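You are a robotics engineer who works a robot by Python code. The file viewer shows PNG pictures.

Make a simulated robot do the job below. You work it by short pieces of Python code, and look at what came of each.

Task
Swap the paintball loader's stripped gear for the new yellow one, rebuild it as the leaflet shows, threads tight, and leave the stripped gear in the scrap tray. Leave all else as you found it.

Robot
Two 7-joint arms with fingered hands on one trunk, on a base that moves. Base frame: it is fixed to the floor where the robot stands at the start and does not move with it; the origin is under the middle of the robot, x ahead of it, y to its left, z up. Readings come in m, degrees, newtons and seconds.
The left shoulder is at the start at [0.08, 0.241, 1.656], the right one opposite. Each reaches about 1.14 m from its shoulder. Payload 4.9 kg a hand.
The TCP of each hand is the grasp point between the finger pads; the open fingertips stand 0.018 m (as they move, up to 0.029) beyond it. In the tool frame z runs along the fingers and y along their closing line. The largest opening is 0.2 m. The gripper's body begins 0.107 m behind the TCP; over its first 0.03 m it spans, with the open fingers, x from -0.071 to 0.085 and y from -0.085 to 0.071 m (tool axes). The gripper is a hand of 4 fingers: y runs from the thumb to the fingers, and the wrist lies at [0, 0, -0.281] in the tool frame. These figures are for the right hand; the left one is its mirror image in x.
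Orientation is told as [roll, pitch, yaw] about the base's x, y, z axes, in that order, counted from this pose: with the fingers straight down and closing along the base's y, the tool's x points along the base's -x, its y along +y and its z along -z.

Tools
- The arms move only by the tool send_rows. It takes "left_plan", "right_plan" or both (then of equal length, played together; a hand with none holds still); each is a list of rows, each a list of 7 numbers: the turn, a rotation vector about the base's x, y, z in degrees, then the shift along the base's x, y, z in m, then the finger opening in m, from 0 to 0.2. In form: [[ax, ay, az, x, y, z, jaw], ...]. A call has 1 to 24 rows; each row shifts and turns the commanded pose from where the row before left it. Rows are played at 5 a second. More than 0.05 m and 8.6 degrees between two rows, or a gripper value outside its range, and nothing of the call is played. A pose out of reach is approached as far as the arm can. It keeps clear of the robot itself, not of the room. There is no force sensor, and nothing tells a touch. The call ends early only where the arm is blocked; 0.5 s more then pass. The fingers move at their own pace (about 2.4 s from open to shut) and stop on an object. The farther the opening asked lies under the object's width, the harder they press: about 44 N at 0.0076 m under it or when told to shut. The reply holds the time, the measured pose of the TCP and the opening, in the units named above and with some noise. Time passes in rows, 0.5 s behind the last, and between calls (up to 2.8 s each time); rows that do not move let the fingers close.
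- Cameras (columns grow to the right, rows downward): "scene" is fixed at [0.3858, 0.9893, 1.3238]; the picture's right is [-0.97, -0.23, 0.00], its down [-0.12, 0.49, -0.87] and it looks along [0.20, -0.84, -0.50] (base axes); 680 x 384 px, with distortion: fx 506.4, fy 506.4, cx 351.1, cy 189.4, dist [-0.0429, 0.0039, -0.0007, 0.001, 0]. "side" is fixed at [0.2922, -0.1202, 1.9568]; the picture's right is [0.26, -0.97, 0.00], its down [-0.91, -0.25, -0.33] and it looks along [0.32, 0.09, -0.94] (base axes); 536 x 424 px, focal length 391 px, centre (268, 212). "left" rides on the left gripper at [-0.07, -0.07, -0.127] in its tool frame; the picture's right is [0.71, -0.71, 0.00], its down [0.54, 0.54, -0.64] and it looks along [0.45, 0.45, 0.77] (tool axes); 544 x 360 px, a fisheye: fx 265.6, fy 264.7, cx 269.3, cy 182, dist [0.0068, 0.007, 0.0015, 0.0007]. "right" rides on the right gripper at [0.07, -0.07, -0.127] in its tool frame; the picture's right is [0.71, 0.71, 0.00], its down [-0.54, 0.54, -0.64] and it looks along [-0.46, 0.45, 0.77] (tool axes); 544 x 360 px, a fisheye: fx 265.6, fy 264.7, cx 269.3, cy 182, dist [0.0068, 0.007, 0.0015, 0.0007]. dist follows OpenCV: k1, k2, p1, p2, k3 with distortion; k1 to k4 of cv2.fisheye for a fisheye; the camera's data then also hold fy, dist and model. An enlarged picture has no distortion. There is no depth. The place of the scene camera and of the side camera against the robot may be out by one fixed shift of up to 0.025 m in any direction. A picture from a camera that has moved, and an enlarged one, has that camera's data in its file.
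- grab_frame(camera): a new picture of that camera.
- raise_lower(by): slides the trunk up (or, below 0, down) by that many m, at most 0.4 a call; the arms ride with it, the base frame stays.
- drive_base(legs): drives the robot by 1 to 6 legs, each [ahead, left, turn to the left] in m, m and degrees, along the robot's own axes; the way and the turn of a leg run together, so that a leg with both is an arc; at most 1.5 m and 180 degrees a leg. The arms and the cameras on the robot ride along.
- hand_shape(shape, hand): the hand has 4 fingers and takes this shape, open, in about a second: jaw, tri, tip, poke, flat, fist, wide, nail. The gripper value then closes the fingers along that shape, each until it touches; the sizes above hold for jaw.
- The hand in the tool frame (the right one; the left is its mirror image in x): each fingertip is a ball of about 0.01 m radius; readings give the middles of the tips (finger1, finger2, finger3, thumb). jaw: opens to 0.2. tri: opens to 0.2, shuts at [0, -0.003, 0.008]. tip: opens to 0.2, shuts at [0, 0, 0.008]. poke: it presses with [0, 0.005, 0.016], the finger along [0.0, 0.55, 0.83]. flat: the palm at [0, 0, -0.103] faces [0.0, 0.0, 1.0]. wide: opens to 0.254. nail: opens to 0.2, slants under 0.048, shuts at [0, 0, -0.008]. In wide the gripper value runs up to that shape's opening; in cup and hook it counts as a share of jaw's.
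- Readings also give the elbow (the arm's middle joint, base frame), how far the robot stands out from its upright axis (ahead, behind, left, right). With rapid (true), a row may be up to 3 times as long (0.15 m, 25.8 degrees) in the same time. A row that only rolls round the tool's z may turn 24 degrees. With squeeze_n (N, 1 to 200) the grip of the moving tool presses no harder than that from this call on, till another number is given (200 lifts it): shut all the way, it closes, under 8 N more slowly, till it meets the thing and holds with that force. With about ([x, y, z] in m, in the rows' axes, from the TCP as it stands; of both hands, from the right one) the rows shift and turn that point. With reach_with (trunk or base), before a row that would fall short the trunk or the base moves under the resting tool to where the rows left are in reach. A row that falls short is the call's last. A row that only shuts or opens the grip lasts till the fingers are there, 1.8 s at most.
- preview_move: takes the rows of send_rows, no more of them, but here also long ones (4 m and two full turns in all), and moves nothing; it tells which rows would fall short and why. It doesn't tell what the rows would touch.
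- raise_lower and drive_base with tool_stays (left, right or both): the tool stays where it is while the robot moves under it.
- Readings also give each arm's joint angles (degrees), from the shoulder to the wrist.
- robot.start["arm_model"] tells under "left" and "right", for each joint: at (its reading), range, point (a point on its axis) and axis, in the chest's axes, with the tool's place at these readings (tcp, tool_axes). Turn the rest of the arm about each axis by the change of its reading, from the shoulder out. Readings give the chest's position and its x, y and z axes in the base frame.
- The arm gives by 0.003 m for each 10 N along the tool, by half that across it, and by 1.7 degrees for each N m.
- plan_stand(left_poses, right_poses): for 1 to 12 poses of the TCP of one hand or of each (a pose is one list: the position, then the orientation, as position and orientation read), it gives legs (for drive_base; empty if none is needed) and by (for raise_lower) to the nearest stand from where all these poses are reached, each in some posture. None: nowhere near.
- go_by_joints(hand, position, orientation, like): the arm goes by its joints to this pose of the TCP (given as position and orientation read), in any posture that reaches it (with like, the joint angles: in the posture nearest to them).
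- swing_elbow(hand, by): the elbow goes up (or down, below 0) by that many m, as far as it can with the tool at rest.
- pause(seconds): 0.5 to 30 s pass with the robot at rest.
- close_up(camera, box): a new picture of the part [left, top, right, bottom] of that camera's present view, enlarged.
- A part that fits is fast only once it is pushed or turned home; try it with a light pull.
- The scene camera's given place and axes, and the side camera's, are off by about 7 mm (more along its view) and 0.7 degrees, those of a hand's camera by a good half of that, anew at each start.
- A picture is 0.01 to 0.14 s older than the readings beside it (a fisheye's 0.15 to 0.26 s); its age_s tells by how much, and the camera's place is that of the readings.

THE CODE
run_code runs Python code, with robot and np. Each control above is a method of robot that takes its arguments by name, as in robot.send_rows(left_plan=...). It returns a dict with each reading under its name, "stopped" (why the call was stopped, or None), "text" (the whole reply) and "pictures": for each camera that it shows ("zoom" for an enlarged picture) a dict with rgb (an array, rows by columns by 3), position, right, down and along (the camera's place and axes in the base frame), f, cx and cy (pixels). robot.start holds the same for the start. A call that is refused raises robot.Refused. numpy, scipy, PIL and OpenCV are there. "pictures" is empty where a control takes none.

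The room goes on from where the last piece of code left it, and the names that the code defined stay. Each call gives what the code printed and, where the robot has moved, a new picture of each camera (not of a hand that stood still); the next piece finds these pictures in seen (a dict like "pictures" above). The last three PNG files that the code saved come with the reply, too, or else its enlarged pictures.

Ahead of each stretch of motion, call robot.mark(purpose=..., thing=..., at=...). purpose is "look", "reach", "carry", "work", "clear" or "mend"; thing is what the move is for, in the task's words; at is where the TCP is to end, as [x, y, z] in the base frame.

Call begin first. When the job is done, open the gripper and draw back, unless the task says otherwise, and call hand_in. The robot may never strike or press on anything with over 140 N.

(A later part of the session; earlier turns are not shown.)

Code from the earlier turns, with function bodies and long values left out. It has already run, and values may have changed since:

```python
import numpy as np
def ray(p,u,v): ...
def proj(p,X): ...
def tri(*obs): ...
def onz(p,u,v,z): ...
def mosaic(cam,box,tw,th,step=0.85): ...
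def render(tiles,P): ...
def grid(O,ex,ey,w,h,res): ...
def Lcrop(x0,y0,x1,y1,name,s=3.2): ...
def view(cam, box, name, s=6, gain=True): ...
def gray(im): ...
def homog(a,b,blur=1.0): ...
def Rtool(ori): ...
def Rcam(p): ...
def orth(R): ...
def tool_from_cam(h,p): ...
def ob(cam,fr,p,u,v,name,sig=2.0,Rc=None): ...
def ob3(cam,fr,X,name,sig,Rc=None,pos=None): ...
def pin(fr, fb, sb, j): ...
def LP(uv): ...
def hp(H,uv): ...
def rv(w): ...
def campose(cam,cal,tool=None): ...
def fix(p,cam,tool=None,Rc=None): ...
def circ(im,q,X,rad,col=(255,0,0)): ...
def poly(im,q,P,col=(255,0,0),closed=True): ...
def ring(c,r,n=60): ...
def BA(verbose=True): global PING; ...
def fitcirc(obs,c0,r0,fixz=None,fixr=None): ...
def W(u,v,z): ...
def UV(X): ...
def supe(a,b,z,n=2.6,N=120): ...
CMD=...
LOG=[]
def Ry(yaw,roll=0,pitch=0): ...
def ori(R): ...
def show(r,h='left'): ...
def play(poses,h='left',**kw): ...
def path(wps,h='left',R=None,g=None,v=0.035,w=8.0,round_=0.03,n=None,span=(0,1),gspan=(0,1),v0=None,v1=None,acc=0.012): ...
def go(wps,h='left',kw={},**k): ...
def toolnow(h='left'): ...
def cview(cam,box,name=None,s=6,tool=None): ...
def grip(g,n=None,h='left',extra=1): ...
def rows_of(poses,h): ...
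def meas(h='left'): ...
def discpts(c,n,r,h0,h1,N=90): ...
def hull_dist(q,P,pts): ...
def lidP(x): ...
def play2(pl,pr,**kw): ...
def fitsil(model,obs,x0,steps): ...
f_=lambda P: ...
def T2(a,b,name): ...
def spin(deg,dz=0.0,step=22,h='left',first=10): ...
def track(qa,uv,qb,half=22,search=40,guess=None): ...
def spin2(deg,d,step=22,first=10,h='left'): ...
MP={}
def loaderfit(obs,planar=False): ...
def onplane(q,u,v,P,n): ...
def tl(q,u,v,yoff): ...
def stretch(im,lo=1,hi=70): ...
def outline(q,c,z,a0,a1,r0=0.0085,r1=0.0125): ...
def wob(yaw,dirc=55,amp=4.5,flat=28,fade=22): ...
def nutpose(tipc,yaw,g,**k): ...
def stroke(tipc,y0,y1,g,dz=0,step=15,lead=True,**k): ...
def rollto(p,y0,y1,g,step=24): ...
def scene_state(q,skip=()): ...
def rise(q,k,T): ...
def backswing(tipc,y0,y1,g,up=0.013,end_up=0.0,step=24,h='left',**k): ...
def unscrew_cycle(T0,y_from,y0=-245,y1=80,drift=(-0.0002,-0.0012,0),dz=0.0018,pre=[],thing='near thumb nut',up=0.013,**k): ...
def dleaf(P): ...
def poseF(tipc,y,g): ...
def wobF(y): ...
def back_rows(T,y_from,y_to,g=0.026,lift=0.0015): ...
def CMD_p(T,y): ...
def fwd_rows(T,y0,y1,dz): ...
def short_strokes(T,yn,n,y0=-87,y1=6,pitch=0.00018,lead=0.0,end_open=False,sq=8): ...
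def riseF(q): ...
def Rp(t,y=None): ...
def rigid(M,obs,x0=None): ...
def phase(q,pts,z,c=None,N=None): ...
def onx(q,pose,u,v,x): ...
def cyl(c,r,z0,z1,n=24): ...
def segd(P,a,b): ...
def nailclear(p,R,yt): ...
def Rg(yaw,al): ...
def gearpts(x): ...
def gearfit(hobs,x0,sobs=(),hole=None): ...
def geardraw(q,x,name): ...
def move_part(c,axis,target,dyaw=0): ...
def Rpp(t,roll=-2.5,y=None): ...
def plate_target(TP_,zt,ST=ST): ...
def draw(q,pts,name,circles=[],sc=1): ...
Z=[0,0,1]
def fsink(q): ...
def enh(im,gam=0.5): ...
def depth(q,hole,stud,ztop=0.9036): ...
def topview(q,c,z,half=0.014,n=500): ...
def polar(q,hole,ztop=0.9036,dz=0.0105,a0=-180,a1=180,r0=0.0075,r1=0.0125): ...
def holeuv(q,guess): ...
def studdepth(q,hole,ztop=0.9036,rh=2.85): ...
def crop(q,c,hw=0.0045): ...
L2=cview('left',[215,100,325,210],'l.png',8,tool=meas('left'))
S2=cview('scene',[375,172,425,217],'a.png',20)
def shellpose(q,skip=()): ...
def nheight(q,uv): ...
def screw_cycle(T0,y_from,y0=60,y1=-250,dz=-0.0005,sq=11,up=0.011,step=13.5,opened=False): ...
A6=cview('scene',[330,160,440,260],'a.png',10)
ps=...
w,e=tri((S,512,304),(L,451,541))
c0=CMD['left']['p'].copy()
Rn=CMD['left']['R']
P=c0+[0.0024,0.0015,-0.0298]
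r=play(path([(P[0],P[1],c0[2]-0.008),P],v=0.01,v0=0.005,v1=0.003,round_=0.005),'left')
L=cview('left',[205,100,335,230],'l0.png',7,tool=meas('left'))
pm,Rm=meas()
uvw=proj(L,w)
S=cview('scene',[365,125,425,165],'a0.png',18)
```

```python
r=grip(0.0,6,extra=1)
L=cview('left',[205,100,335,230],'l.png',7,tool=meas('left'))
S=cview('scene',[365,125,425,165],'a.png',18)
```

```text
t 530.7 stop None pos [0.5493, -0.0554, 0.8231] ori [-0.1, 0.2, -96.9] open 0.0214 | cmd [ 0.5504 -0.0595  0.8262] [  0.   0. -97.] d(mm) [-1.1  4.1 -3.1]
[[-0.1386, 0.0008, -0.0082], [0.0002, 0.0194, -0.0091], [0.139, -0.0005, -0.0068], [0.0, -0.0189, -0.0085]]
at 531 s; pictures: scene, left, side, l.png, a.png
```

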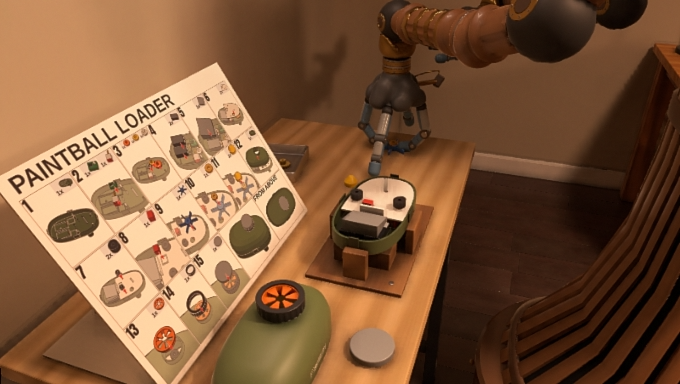

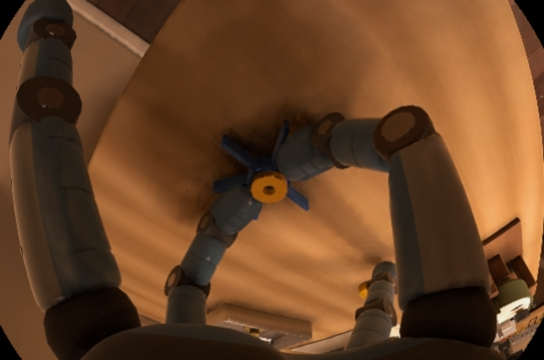

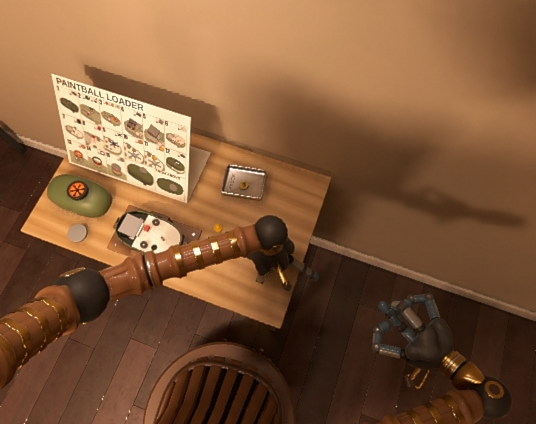

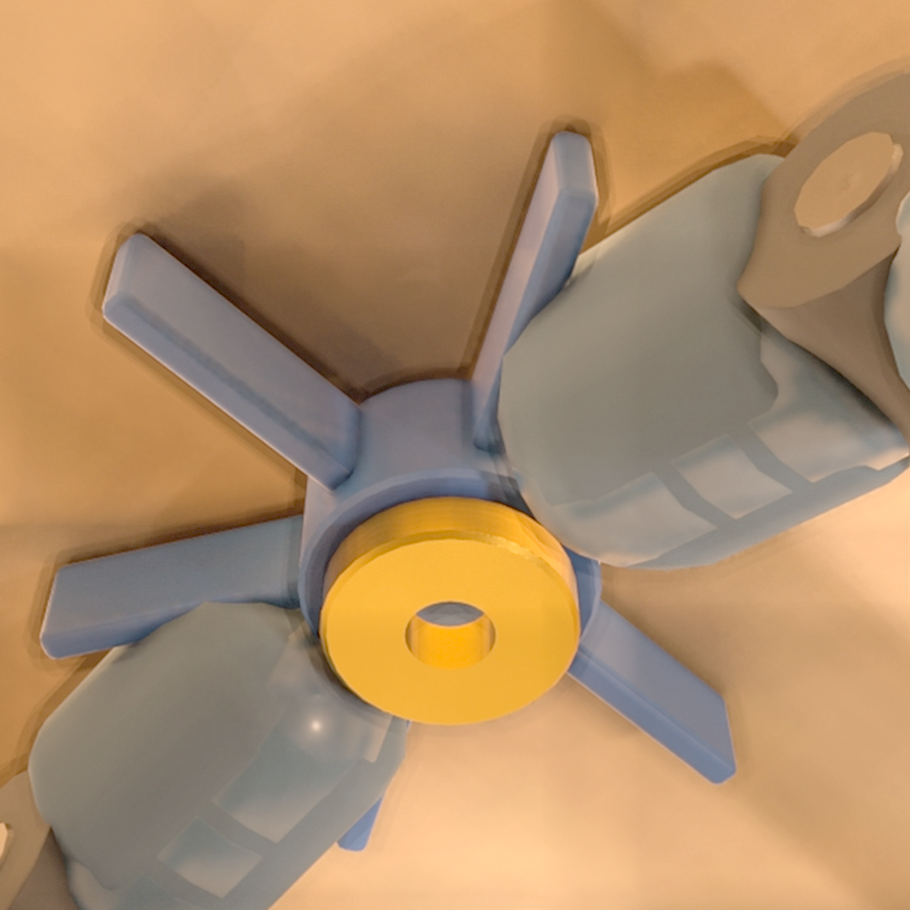

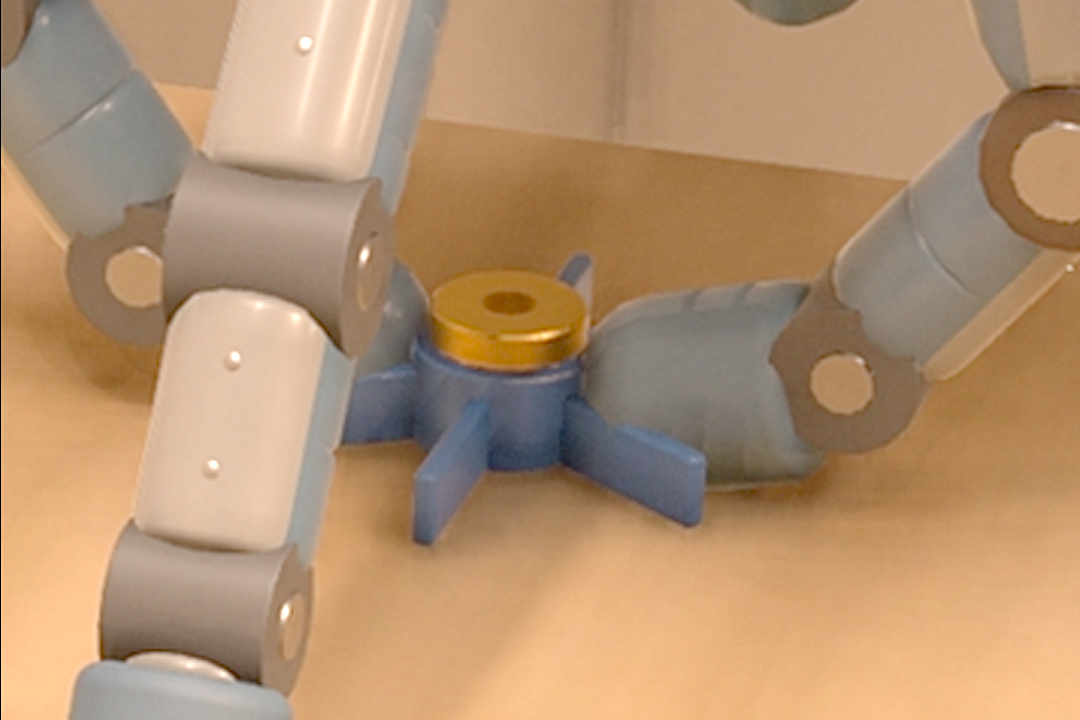

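```python
for h,c,r_ in LOG:
    if h=='left' and r_.get('left_shape') in('nail',) or (h=='left' and 104<r_['time_s']<110):
        f=r_['left_fingertips']
        print(r_['time_s'],r_.get('left_shape'),c['p'].round(3),ori(c['R']).round(0),'g',round(c['g'],4),'open',r_['left_opening'],f[0],f[2],f[1])
```

```text
82.3 nail [0.516 0.246 0.945] [  0.   0. -96.] g 0.036 open 0.05 [-0.1465, 0.0001, -0.013] [0.1452, -0.0002, -0.0131] [-0.0002, 0.0304, -0.0082]
84.5 nail [0.516 0.247 0.894] [ -0.   3. -96.] g 0.042 open 0.0414 [-0.1465, 0.0001, -0.013] [0.1445, -0.0004, -0.0117] [0.0006, 0.0304, -0.0087]
86.4 nail [0.516 0.247 0.894] [ -0.   3. -96.] g 0.0 open 0.02 [-0.1289, 0.0001, -0.0016] [0.1369, 0.0005, -0.0056] [-0.0014, 0.0204, -0.0078]
88.5 nail [0.516 0.247 0.934] [ -0.   3. -96.] g 0.0 open 0.0193 [-0.1175, 0.0001, 0.0055] [0.1287, -0.0005, 0.0006] [0.0002, 0.0196, -0.008]
91.5 nail [ 0.55  -0.055  0.854] [ -0.   3. -96.] g 0.0 open 0.0191 [-0.1167, -0.0001, 0.0062] [0.1287, -0.0005, 0.0006] [0.0002, 0.0196, -0.008]
92.8 nail [ 0.55  -0.058  0.825] [ -0.   3. -96.] g 0.0 open 0.0192 [-0.1167, -0.0001, 0.0062] [0.1287, -0.0005, 0.0006] [-0.0011, 0.0201, -0.0077]
94.5 nail [ 0.55  -0.058  0.825] [ -0.   3. -96.] g 0.042 open 0.0417 [-0.1458, 0.0004, -0.0125] [0.1404, 0.0003, -0.0087] [-0.0003, 0.0311, -0.0081]
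96.6 nail [0.52 0.08 0.97] [   0.    0. -125.] g 0.042 open 0.0417 [-0.1458, 0.0004, -0.0125] [0.1442, 0.0, -0.0111] [-0.0003, 0.0311, -0.0081]
105.0 tip [0.485 0.292 0.91 ] [   0.    0. -136.] g 0.0 open 0.0169 [-0.1151, -0.0004, 0.0065] [0.1158, 0.0002, 0.0054] [-0.0055, 0.0175, 0.0068]
106.1 tip [0.485 0.292 0.91 ] [   0.    0. -136.] g 0.0148 open 0.0168 [-0.1151, -0.0004, 0.0065] [0.1158, 0.0002, 0.0054] [-0.0028, 0.0173, 0.0084]
108.6 tip [0.485 0.292 0.911] [  0.   0. -30.] g 0.0148 open 0.0168 [-0.1151, -0.0004, 0.0065] [0.1152, -0.0005, 0.0061] [0.0052, 0.0136, 0.0059]
255.0 nail [0.514 0.318 0.933] [ 0.  0. -4.] g 0.018 open 0.0502 [-0.1454, 0.0002, -0.0131] [0.1462, -0.0009, -0.0142] [-0.0002, 0.0289, -0.0074]
256.8 nail [0.514 0.318 0.901] [ 0.  0. -4.] g 0.018 open 0.0179 [-0.1454, 0.0002, -0.0131] [0.1455, 0.0003, -0.0134] [-0.0001, 0.0175, -0.0093]
259.2 nail [0.514 0.316 0.901] [ 0.  0. -4.] g 0.0 open 0.0002 [-0.1185, 0.0, 0.0065] [0.1195, -0.0003, 0.0046] [-0.0002, 0.0094, -0.0091]
260.3 nail [0.514 0.316 0.909] [ 0.  0. -4.] g 0.0 open 0.0002 [-0.1151, 0.0005, 0.0053] [0.1156, -0.0005, 0.0062] [-0.0002, 0.0094, -0.0091]
261.4 nail [0.514 0.317 0.911] [-6. -0. -4.] g 0.0 open 0.0002 [-0.1151, 0.0005, 0.0053] [0.1156, -0.0005, 0.0062] [-0.0002, 0.0094, -0.0091]
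263.3 nail [0.514 0.318 0.94 ] [-8.  0. -4.] g 0.0 open 0.0002 [-0.1151, 0.0005, 0.0053] [0.1156, -0.0005, 0.0062] [-0.0002, 0.0094, -0.0091]
267.1 nail [0.449 0.083 0.836] [-9. -2. -4.] g 0.0 open 0.0002 [-0.1151, 0.0005, 0.0053] [0.1156, -0.0005, 0.0062] [-0.0002, 0.0094, -0.0091]
268.6 nail [0.449 0.083 0.836] [-9. -2. -4.] g 0.02 open 0.0191 [-0.1437, 0.0001, -0.0108] [0.1454, 0.0004, -0.0119] [0.0003, 0.0181, -0.0081]
270.3 nail [0.46  0.11  0.955] [ 0.  0. -7.] g 0.02 open 0.0191 [-0.1424, 0.0003, -0.0103] [0.144, 0.0011, -0.0116] [0.0003, 0.0181, -0.0081]
285.9 nail [0.535 0.274 0.955] [ 0.  0. -7.] g 0.014 open 0.0153 [-0.1408, -0.0005, -0.01] [0.1431, -0.0001, -0.0097] [0.0004, 0.0152, -0.0101]
287.9 nail [0.536 0.275 0.897] [ 6.  0. -6.] g 0.014 open 0.0141 [-0.146, -0.0002, -0.0126] [0.1466, 0.0, -0.0128] [-0.0001, 0.0164, -0.0086]
289.2 nail [0.538 0.275 0.882] [ 6.  0. -6.] g 0.014 open 0.014 [-0.146, -0.0002, -0.0126] [0.1466, 0.0, -0.0128] [-0.0001, 0.0164, -0.0086]
290.9 nail [0.537 0.275 0.882] [ 6.  0. -5.] g 0.0 open 0.008 [-0.1268, 0.0001, 0.0002] [0.1285, 0.0, -0.0002] [0.0003, 0.0123, -0.0091]
292.0 nail [0.536 0.275 0.889] [ 6.  0. -5.] g 0.0 open 0.0081 [-0.1238, 0.0001, 0.0016] [0.1245, 0.0005, 0.0015] [0.0003, 0.0123, -0.0091]
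292.9 nail [0.536 0.275 0.894] [ 6.  0. -5.] g 0.0 open 0.0081 [-0.1238, 0.0001, 0.0016] [0.1245, 0.0005, 0.0015] [0.0003, 0.0123, -0.0091]
297.1 nail [0.76  0.084 0.94 ] [6. 0. 5.] g 0.0 open 0.0055 [-0.122, 0.0002, 0.0036] [0.1211, -0.0002, 0.0026] [-0.0011, 0.0122, -0.0074]
299.7 nail [0.76  0.083 0.842] [6. 0. 5.] g 0.0 open 0.0056 [-0.1237, 0.0004, 0.0027] [0.1232, -0.0003, 0.003] [-0.0011, 0.0122, -0.0074]
301.2 nail [0.76  0.083 0.842] [6. 0. 5.] g 0.019 open 0.0191 [-0.1365, -0.0002, -0.006] [0.1397, -0.0009, -0.0083] [-0.0004, 0.0194, -0.0081]
304.4 nail [0.639 0.027 0.862] [  0.   0. -45.] g 0.019 open 0.0191 [-0.1448, -0.0002, -0.0119] [0.1463, 0.001, -0.0144] [-0.0004, 0.0194, -0.0081]
305.9 nail [0.639 0.027 0.833] [  0.   0. -36.] g 0.016 open 0.0163 [-0.1443, 0.0003, -0.0106] [0.1419, 0.0002, -0.009] [0.0002, 0.0175, -0.0075]
307.4 nail [0.639 0.027 0.833] [  0.   0. -36.] g 0.0 open 0.0084 [-0.1264, 0.0004, 0.0013] [0.1288, 0.0004, -0.0003] [-0.0001, 0.0138, -0.0082]
308.6 nail [0.639 0.027 0.854] [  0.   0. -36.] g 0.0 open 0.0079 [-0.1292, -0.0004, 0.0003] [0.1189, -0.0002, 0.0043] [-0.0001, 0.0116, -0.009]
312.9 nail [0.536 0.274 0.922] [ 0.  0. -6.] g 0.0 open 0.0054 [-0.1292, -0.0004, 0.0003] [0.1145, 0.0, 0.0058] [0.0008, 0.0137, -0.0073]
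314.2 nail [0.536 0.274 0.905] [ 2.  3. -7.] g 0.0 open 0.0054 [-0.1292, -0.0004, 0.0003] [0.1145, 0.0, 0.0058] [0.0008, 0.0137, -0.0073]
315.7 nail [0.536 0.274 0.897] [ 2.  3. -7.] g 0.0 open 0.0055 [-0.1292, -0.0004, 0.0003] [0.1145, 0.0, 0.0058] [-0.0001, 0.0118, -0.0073]
316.9 nail [0.536 0.274 0.884] [ 3.  1. -8.] g 0.0 open 0.0058 [-0.1292, -0.0004, 0.0003] [0.1145, 0.0, 0.0058] [-0.0003, 0.0126, -0.008]
317.3 nail [0.536 0.274 0.883] [ 3.  1. -8.] g 0.0 open 0.0063 [-0.1292, -0.0004, 0.0003] [0.1145, 0.0, 0.0058] [-0.0003, 0.0126, -0.008]
318.9 nail [0.536 0.274 0.885] [ 3.  1. -8.] g 0.015 open 0.0155 [-0.1389, -0.0006, -0.0072] [0.137, 0.0002, -0.0057] [0.0, 0.0162, -0.0086]
321.4 nail [0.536 0.274 0.945] [ 0.  0. -6.] g 0.015 open 0.0143 [-0.1468, 0.0001, -0.0125] [0.1455, -0.0003, -0.0125] [-0.0006, 0.0179, -0.0079]
323.8 nail [0.449 0.082 0.853] [-0. -2. -4.] g 0.018 open 0.017 [-0.1468, 0.0001, -0.0125] [0.1455, -0.0003, -0.0125] [-0.0006, 0.0179, -0.0079]
324.9 nail [0.448 0.082 0.834] [-0. -2. -4.] g 0.018 open 0.017 [-0.1468, 0.0001, -0.0125] [0.1455, -0.0003, -0.0125] [-0.0006, 0.0179, -0.0079]
326.8 nail [0.448 0.082 0.834] [-0. -2. -4.] g 0.0 open 0.0002 [-0.1253, 0.0001, 0.0027] [0.1236, 0.0003, 0.0025] [-0.0003, 0.0077, -0.0099]
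328.6 nail [0.448 0.082 0.854] [-9. -2. -4.] g 0.0 open 0.0001 [-0.1167, 0.0003, 0.0069] [0.1157, 0.0008, 0.0064] [-0.0003, 0.0077, -0.0099]
332.7 nail [0.513 0.318 0.937] [-1. -3. -5.] g 0.0 open 0.0001 [-0.1167, 0.0003, 0.0069] [0.1157, 0.0008, 0.0064] [-0.0003, 0.0077, -0.0099]
334.2 nail [0.513 0.319 0.917] [-1. -3. -5.] g 0.0 open 0.0 [-0.1167, 0.0003, 0.0069] [0.1157, 0.0008, 0.0064] [-0.0003, 0.0077, -0.0099]
335.7 nail [0.513 0.319 0.909] [-1. -3. -5.] g 0.0 open 0.0 [-0.1167, 0.0003, 0.0069] [0.1157, 0.0008, 0.0064] [-0.0003, 0.0077, -0.0099]
337.0 nail [0.513 0.319 0.9  ] [-1. -3. -5.] g 0.0 open 0.0 [-0.1167, 0.0003, 0.0069] [0.1157, 0.0008, 0.0064] [-0.0003, 0.0077, -0.0099]
338.9 nail [0.513 0.319 0.902] [-1. -3. -5.] g 0.014 open 0.0142 [-0.1429, -0.0005, -0.0105] [0.1457, 0.0007, -0.0131] [-0.0009, 0.0156, -0.0074]
340.6 nail [0.515 0.27  0.955] [  0.   0. -10.] g 0.014 open 0.0136 [-0.1386, -0.001, -0.0063] [0.1457, 0.0007, -0.0131] [-0.0006, 0.0172, -0.0078]
528.0 nail [ 0.548 -0.061  0.856] [  0.   0. -97.] g 0.042 open 0.0424 [-0.1457, -0.0007, -0.0125] [0.146, 0.0001, -0.0134] [-0.0004, 0.0308, -0.0077]
529.2 nail [ 0.55  -0.06   0.826] [  0.   0. -97.] g 0.042 open 0.0424 [-0.1457, -0.0007, -0.0125] [0.1458, 0.0002, -0.0141] [-0.0004, 0.0308, -0.0077]
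530.7 nail [ 0.55  -0.06   0.826] [  0.   0. -97.] g 0.0 open 0.0214 [-0.1386, 0.0008, -0.0082] [0.139, -0.0005, -0.0068] [0.0002, 0.0194, -0.0091]
at 531 s; pictures: none, as the robot has not moved
```

```python
robot.mark(purpose='carry',thing='blue paddle with brass washer',at=[0.5135,0.249,0.893])
c0=CMD['left']['p'].copy()
r=play([(c0+[0,0,z],Rn,0.013) for z in (0.002,0.007,0.015,0.023)],'left',squeeze_n=8); print(r['left_fingertips'])
L=cview('left',[205,100,335,230],'l.png',7,tool=meas('left'))
S=cview('scene',[365,115,425,160],'a.png',18)
```

```text
t 532.0 stop None pos [0.5487, -0.0555, 0.8467] ori [0.0, 0.2, -96.9] open 0.0198 | cmd [ 0.5504 -0.0595  0.8492] [  0.   0. -97.] d(mm) [-1.7  4.  -2.5]
[[-0.1145, -0.0001, 0.0064], [-0.0007, 0.0198, -0.008], [0.1158, -0.0002, 0.0067], [0.0, -0.0189, -0.0085]]
at 532 s; pictures: scene, left, side, l.png, a.png
```

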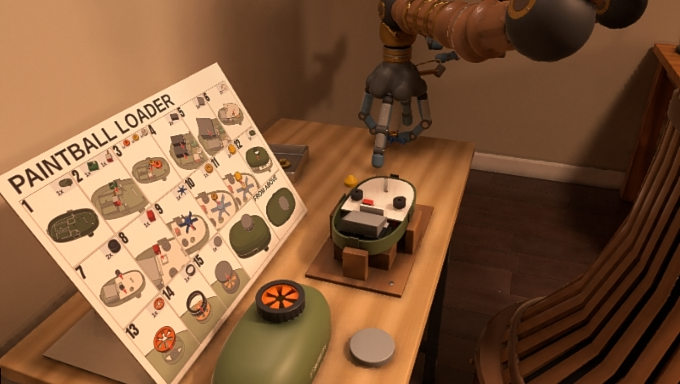

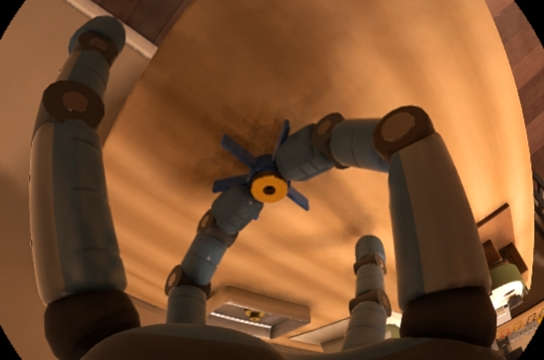

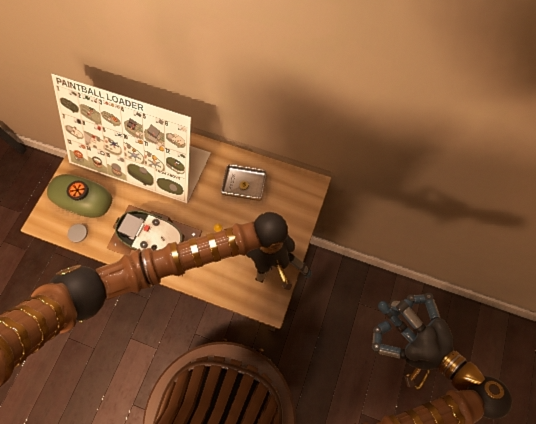

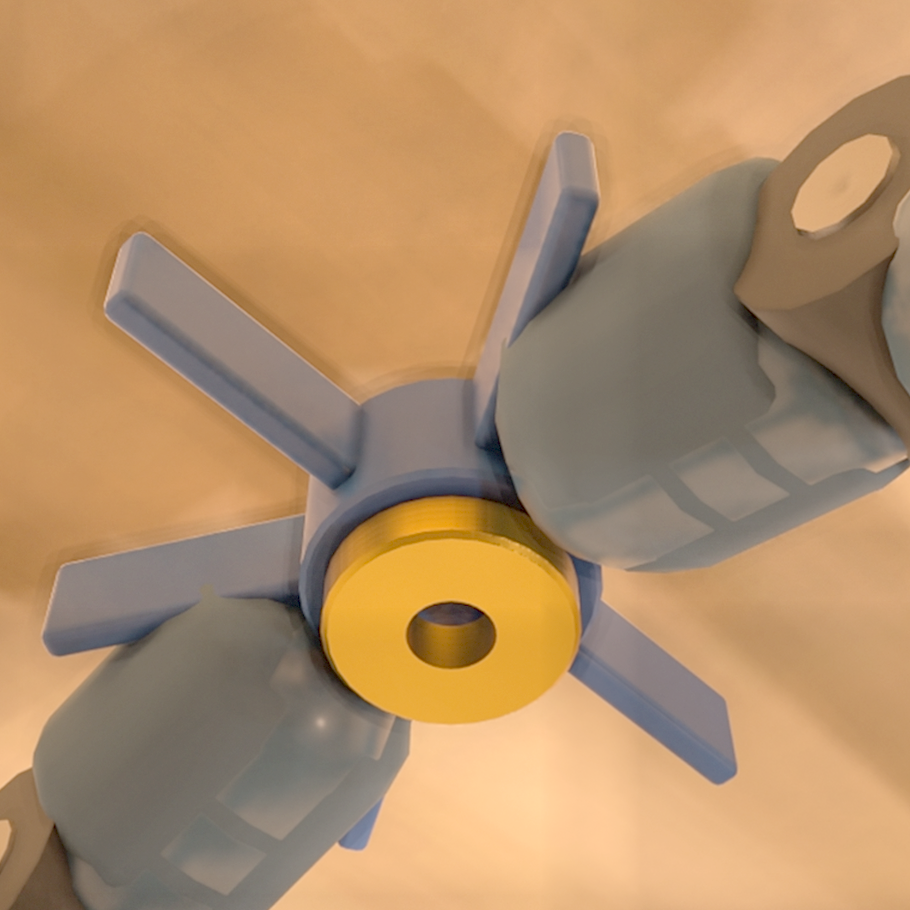

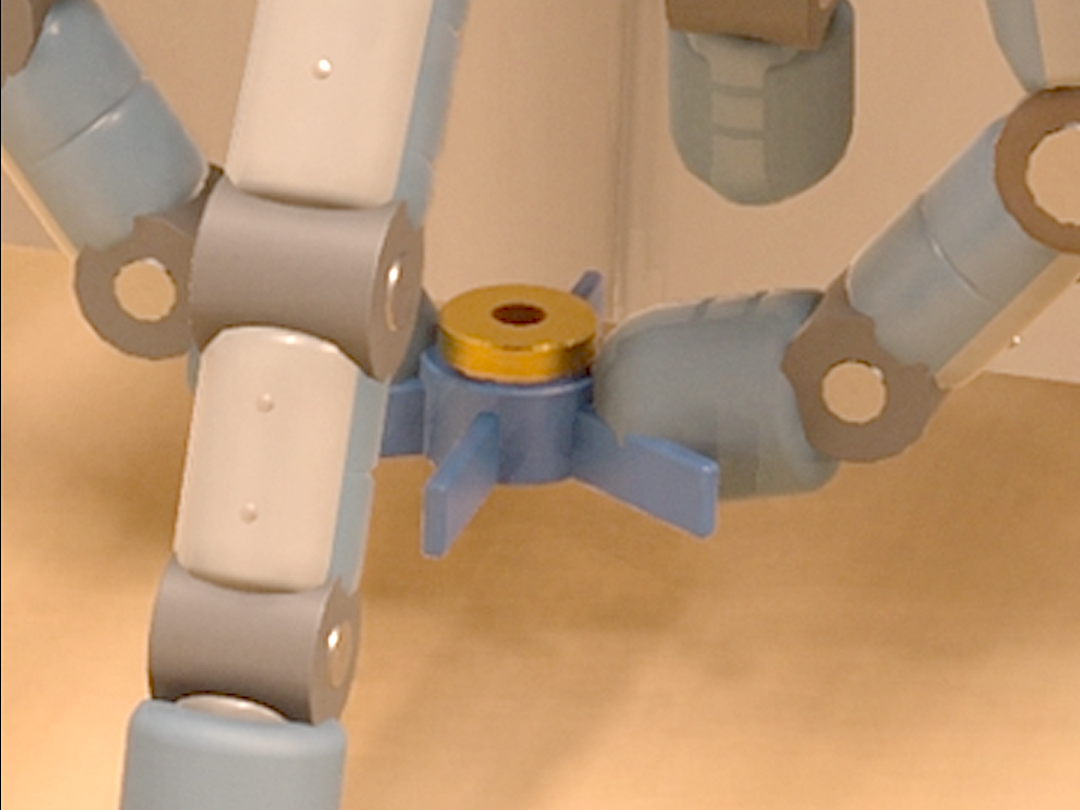

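```python
pm,Rm=meas()
w,e=tri((S,518,314),(L,451,635)); print('washer top in tool',Rm.T@(w-pm),e)
b1,e1=tri((S,435,489),(L,722,775)); b2,e2=tri((S,592,274),(L,118,308)); print(Rm.T@(b1-pm),e1,Rm.T@(b2-pm),e2)
WT=Rm.T@(w-pm)
rp=[onz(A6,230,503,0.892),onz(A6,570,571,0.892),onz(A6,117,590,0.906),onz(A6,472,663,0.906)]; print(np.array(rp))
print({k:MP[k] for k in MP if 'ramp' in k})
SH=onz(A6,559,179,0.9147); print('shaft',SH, 'base',onz(A6,557,314,0.8885))
nrm=np.cross(rp[1]-rp[0],0.5*(rp[2]+rp[3])-0.5*(rp[0]+rp[1])); nrm/=np.linalg.norm(nrm); nrm*=np.sign(nrm[2])
for th in (0,3,5,6,7):
    Rt=Ry(-97,0,th); bot=np.array([WT[0],WT[1],WT[2]+0.017])
    for eng in (0.004,0.006,0.008):
        p=SH-[0,0,eng]-Rt@bot; f3=p+Rt@np.array([0.1158,0,0.0067]); print(th,eng,'tcp',p,'f3',f3,'gap mm',round(float((f3-rp[0])@nrm-0.0105)*1000,1))
```

```text
washer top in tool [-0.0007 -0.0002 -0.0159] [0.0, 0.0]
[ 0.0332  0.0002 -0.0069] [0.0002, 0.0002] [-0.0345 -0.0004 -0.0077] [0.0001, 0.0001]
[[0.5516 0.3234 0.892 ]
 [0.4961 0.3305 0.892 ]
 [0.5572 0.3719 0.906 ]
 [0.5024 0.3788 0.906 ]]
{'rampA': array([0.5519, 0.3748, 0.9058]), 'rampB': array([0.4965, 0.3777, 0.9054]), 'rampC': array([0.4937, 0.3285, 0.8919])}
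shaft [0.5132 0.2484 0.9147] base [0.5129 0.2479 0.8885]
0 0.004 tcp [0.5135 0.2491 0.9118] f3 [0.5276 0.364  0.9051] gap mm -8.2
0 0.006 tcp [0.5135 0.2491 0.9098] f3 [0.5276 0.364  0.9031] gap mm -10.1
0 0.008 tcp [0.5135 0.2491 0.9078] f3 [0.5276 0.364  0.9011] gap mm -12.1
3 0.004 tcp [0.5135 0.2491 0.9118] f3 [0.5276 0.3642 0.9112] gap mm -2.4
3 0.006 tcp [0.5135 0.2491 0.9098] f3 [0.5276 0.3642 0.9092] gap mm -4.3
3 0.008 tcp [0.5135 0.2491 0.9078] f3 [0.5276 0.3642 0.9072] gap mm -6.2
5 0.004 tcp [0.5135 0.249  0.9118] f3 [0.5276 0.3641 0.9153] gap mm 1.5
5 0.006 tcp [0.5135 0.249  0.9098] f3 [0.5276 0.3641 0.9133] gap mm -0.4
5 0.008 tcp [0.5135 0.249  0.9078] f3 [0.5276 0.3641 0.9113] gap mm -2.3
6 0.004 tcp [0.5135 0.249  0.9118] f3 [0.5276 0.364  0.9173] gap mm 3.5
6 0.006 tcp [0.5135 0.249  0.9098] f3 [0.5276 0.364  0.9153] gap mm 1.6
6 0.008 tcp [0.5135 0.249  0.9078] f3 [0.5276 0.364  0.9133] gap mm -0.3
7 0.004 tcp [0.5135 0.249  0.9119] f3 [0.5276 0.3639 0.9193] gap mm 5.5
7 0.006 tcp [0.5135 0.249  0.9099] f3 [0.5276 0.3639 0.9173] gap mm 3.6
7 0.008 tcp [0.5135 0.249  0.9079] f3 [0.5276 0.3639 0.9153] gap mm 1.7
at 532 s; pictures: none, as the robot has not moved
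```

```python
ps=path([(0.549,-0.055,0.91),(0.535,0.06,0.952),(0.515,0.2452,0.952),(0.515,0.2452,0.9228)],R=Ry(-97,0,6),span=(0.65,0.95),v=0.032,v1=0.003,acc=0.007,round_=0.025)
print(len(ps)); r=play(ps,'left'); print(r['left_fingertips'])
L=cview('left',[205,100,335,230],'l.png',7,tool=meas('left'))
S=cview('scene',[355,150,415,200],'a.png',18)
A=cview('scene',[330,160,440,260],'b.png',10)
```

```text
16
t 536.2 stop None pos [0.5142, 0.2486, 0.9204] ori [-0.6, 6.0, -97.2] open 0.0197 | cmd [0.515  0.2452 0.9228] [  0.   6. -97.] d(mm) [-0.8  3.4 -2.4]
[[-0.1155, 0.0003, 0.0064], [-0.0007, 0.0198, -0.008], [0.1168, -0.0004, 0.0067], [0.0, -0.0189, -0.0085]]
at 536 s; pictures: scene, left, side, l.png, a.png, b.png
```

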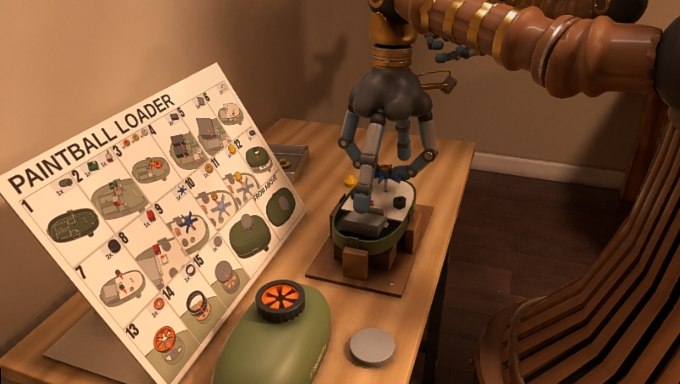

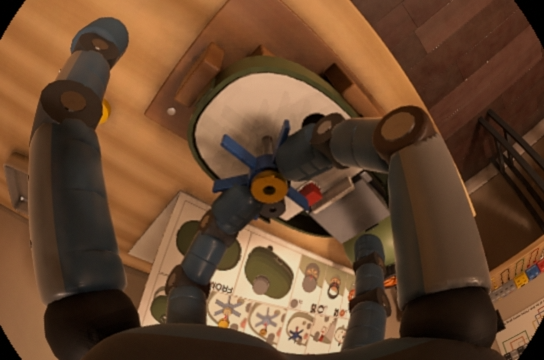

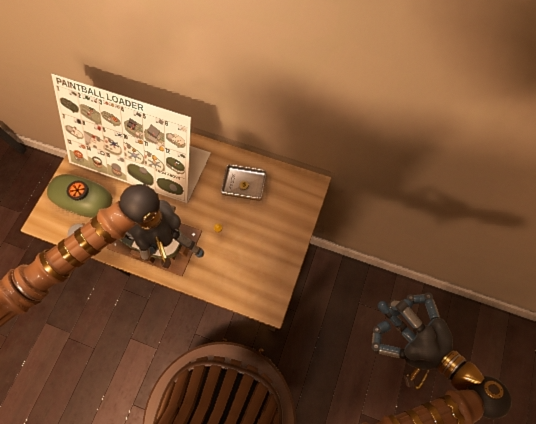

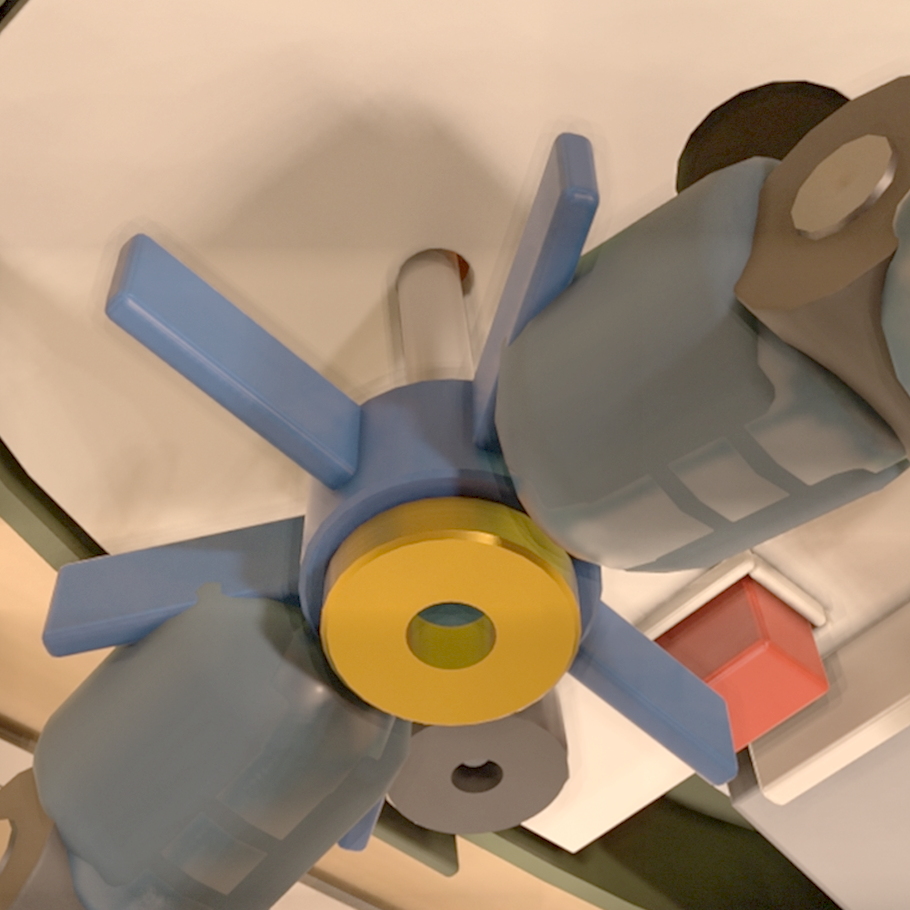

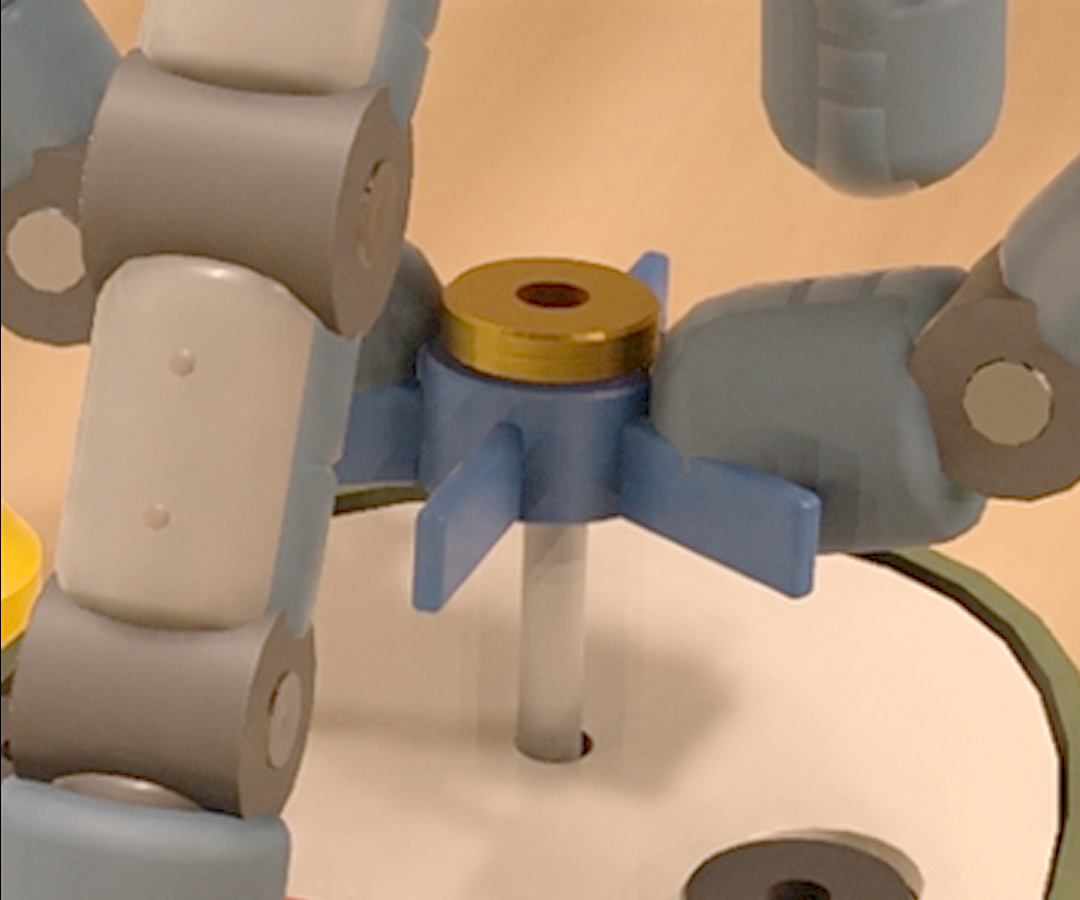

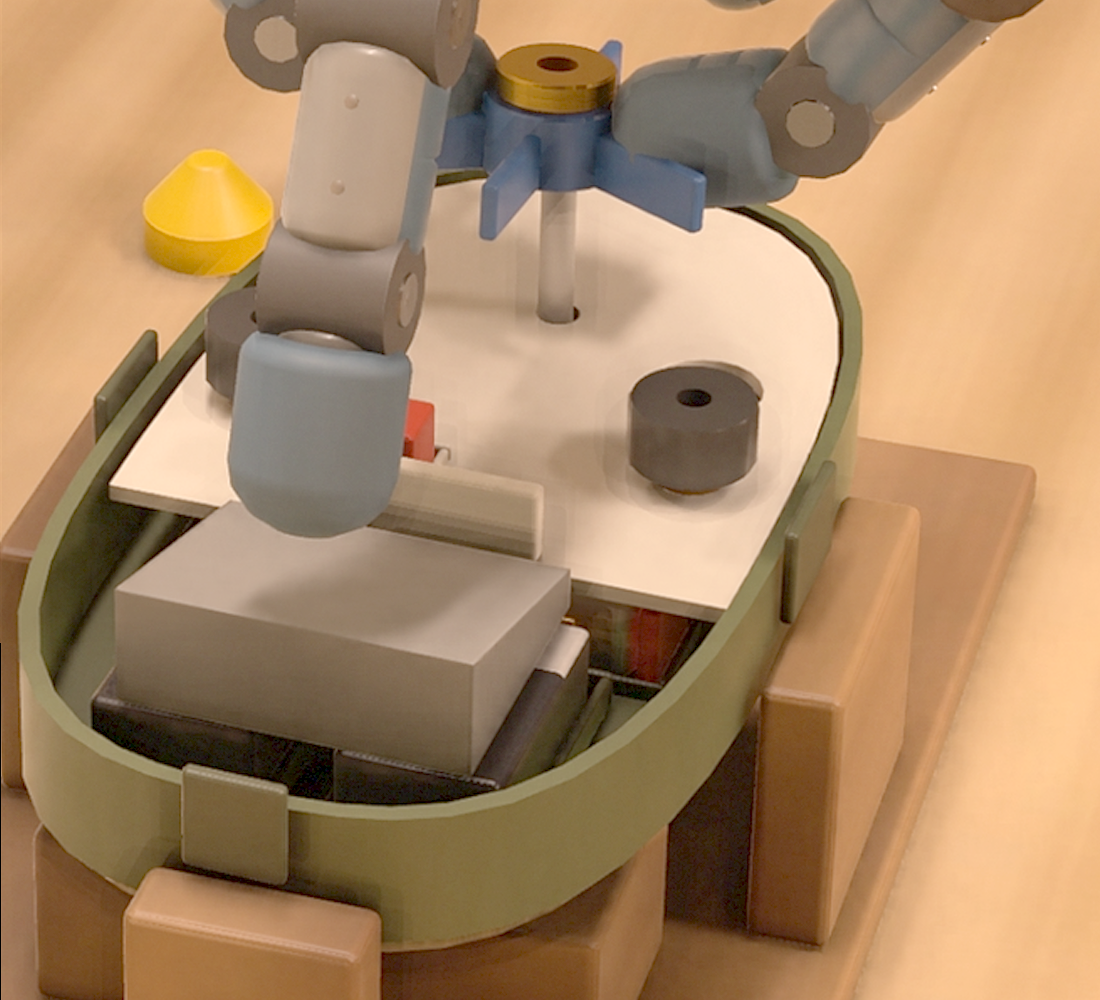

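```python
pm,Rm=meas()
w,e=tri((S,552,294),(L,451,635)); print('washer',w,e,Rm.T@(w-pm))
b1,e1=tri((S,430,515),(L,722,775)); b2,e2=tri((S,657,257),(L,118,308)); print(b1,e1,b2,e2,'tilt',np.degrees(np.arctan2((b1-b2)[2],np.hypot(*(b1-b2)[:2]))))
sb,e=tri((S,550,745),(L,429,277)); print('shaft base',sb,e)
ex=(b1-b2)/np.linalg.norm(b1-b2); ey=Rm[:,1]; ax=np.cross(ex,ey); ax*=np.sign(ax[2])/np.linalg.norm(ax); print(ax)
mouth=w-ax*0.0170; print('mouth',mouth,'offset to shaft top',(mouth-(sb+[0,0,0.0262]))*1000)
cs=[(w,0.0097,ax),(w,0.00335,ax),(w-ax*0.0047,0.0118,ax),(mouth,0.0118,ax),(mouth,0.00335,ax),(sb,0.003,Z),(sb+[0,0,0.013],0.003,Z),(sb+[0,0,0.0262],0.003,Z)]
draw(S,[],'a.png',cs); draw(L,[],'l.png',cs)
```

```text
washer [0.5145 0.2468 0.9354] [0.0, 0.0] [-0.0002  0.0004 -0.0151]
[0.5191 0.2812 0.9303] [0.0, 0.0] [0.5101 0.2142 0.9234] [0.0002, 0.0002] tilt 5.802905230136389
shaft base [0.5131 0.2479 0.8884] [0.0, 0.0]
[-0.0023 -0.1017  0.9948]
mouth [0.5146 0.2485 0.9184] offset to shaft top [1.458  0.6624 3.8029]
at 536 s; pictures: a.png, l.png
```

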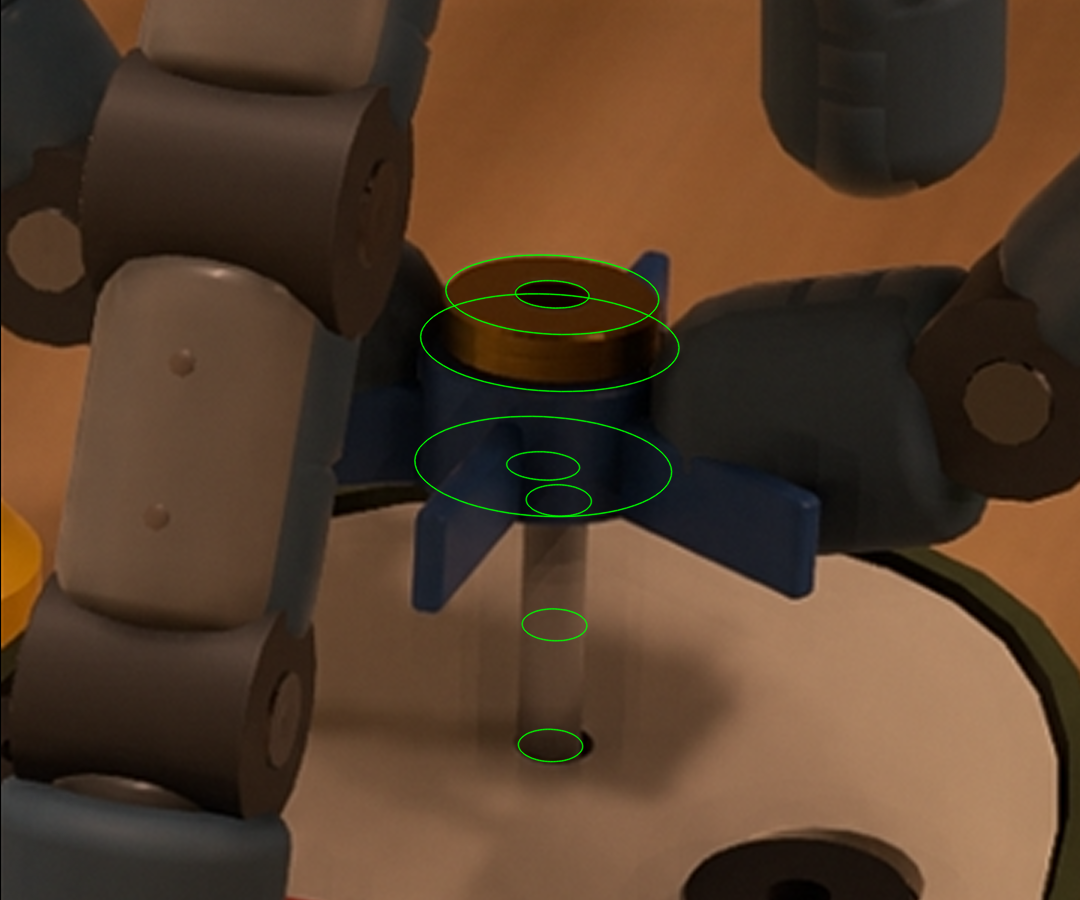

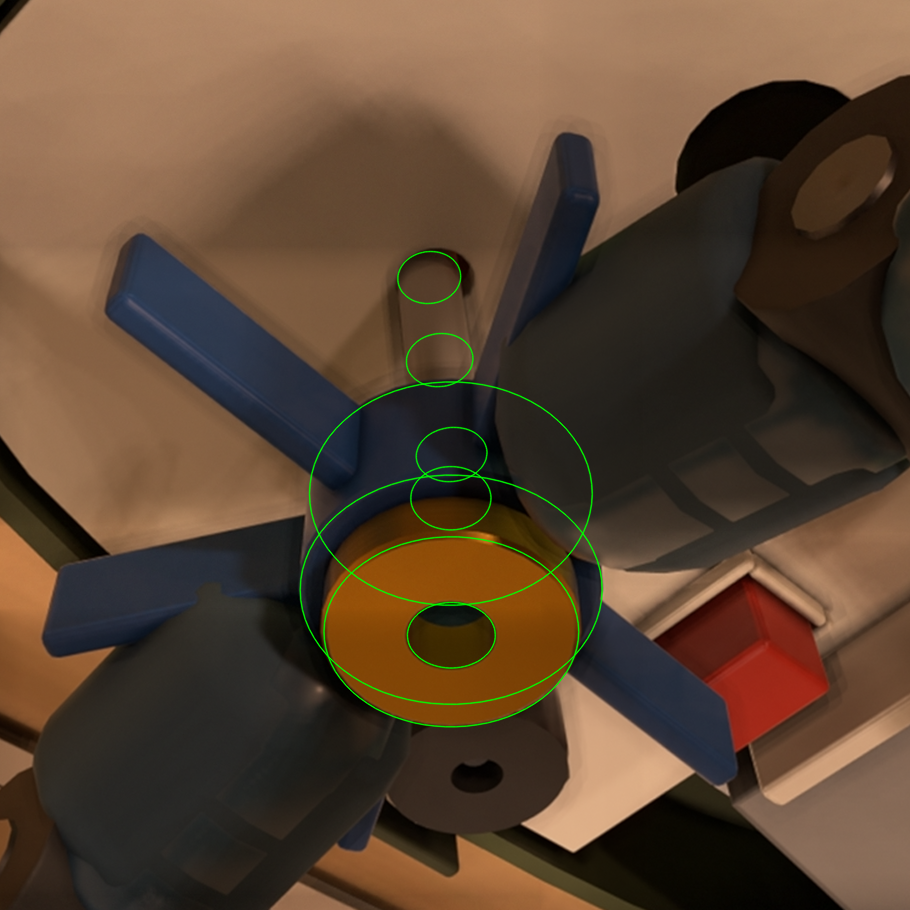

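```python
c0=CMD['left']['p'].copy(); Rn=CMD['left']['R']; gg=CMD['left']['g']
r=play([(c0+np.array(d),Rn,gg) for d in [(-0.0009,-0.0004,-0.001),(-0.0014,-0.0006,-0.002)]],'left')
def pad_off():
    global L2,S2
    L2=cview('left',[205,100,335,230],'l.png',7,tool=meas('left')); S2=cview('scene',[355,150,415,200],'a.png',18)
    uv,sh,sc=track(S,(552,294),S2,half=45,search=130); uw,sh1,sc1=track(L,(451,635),L2,half=50,search=25,guess=(451,635))
    ub,sh2,sc2=track(L,(435,265),L2,half=34,search=90,guess=(435,290)); us,sh3,sc3=track(S,(553,745),S2,half=40,search=30)
    w2,e=tri((S2,*uv),(L2,*uw)); sb2,e2=tri((S2,*(us+[-3,0])),(L2,*(ub+[-6,12])))
    print('scores',sc,sc1,sc2,sc3,'washer in hand',sh1,'shaft in scene',sh3); print('mouth to shaft top',(w2-ax*0.0174-sb2-[0,0,0.0262])*1000,e,e2,sb2)
pad_off()
```

```text
t 537.0 stop None pos [0.5126, 0.249, 0.9189] ori [-0.6, 6.0, -97.2] open 0.0197 | cmd [0.5136 0.2446 0.9208] [  0.   6. -97.] d(mm) [-1.   4.4 -1.9]
scores 0.95 0.99 0.96 0.97 washer in hand [0.3234 0.0123] shaft in scene [0.3762 0.2064]
mouth to shaft top [-0.2073 -0.8511  1.0784] [0.0002, 0.0002] [0.0001, 0.0001] [0.5127 0.2496 0.8895]
at 537 s; pictures: scene, side, l.png, a.png
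```

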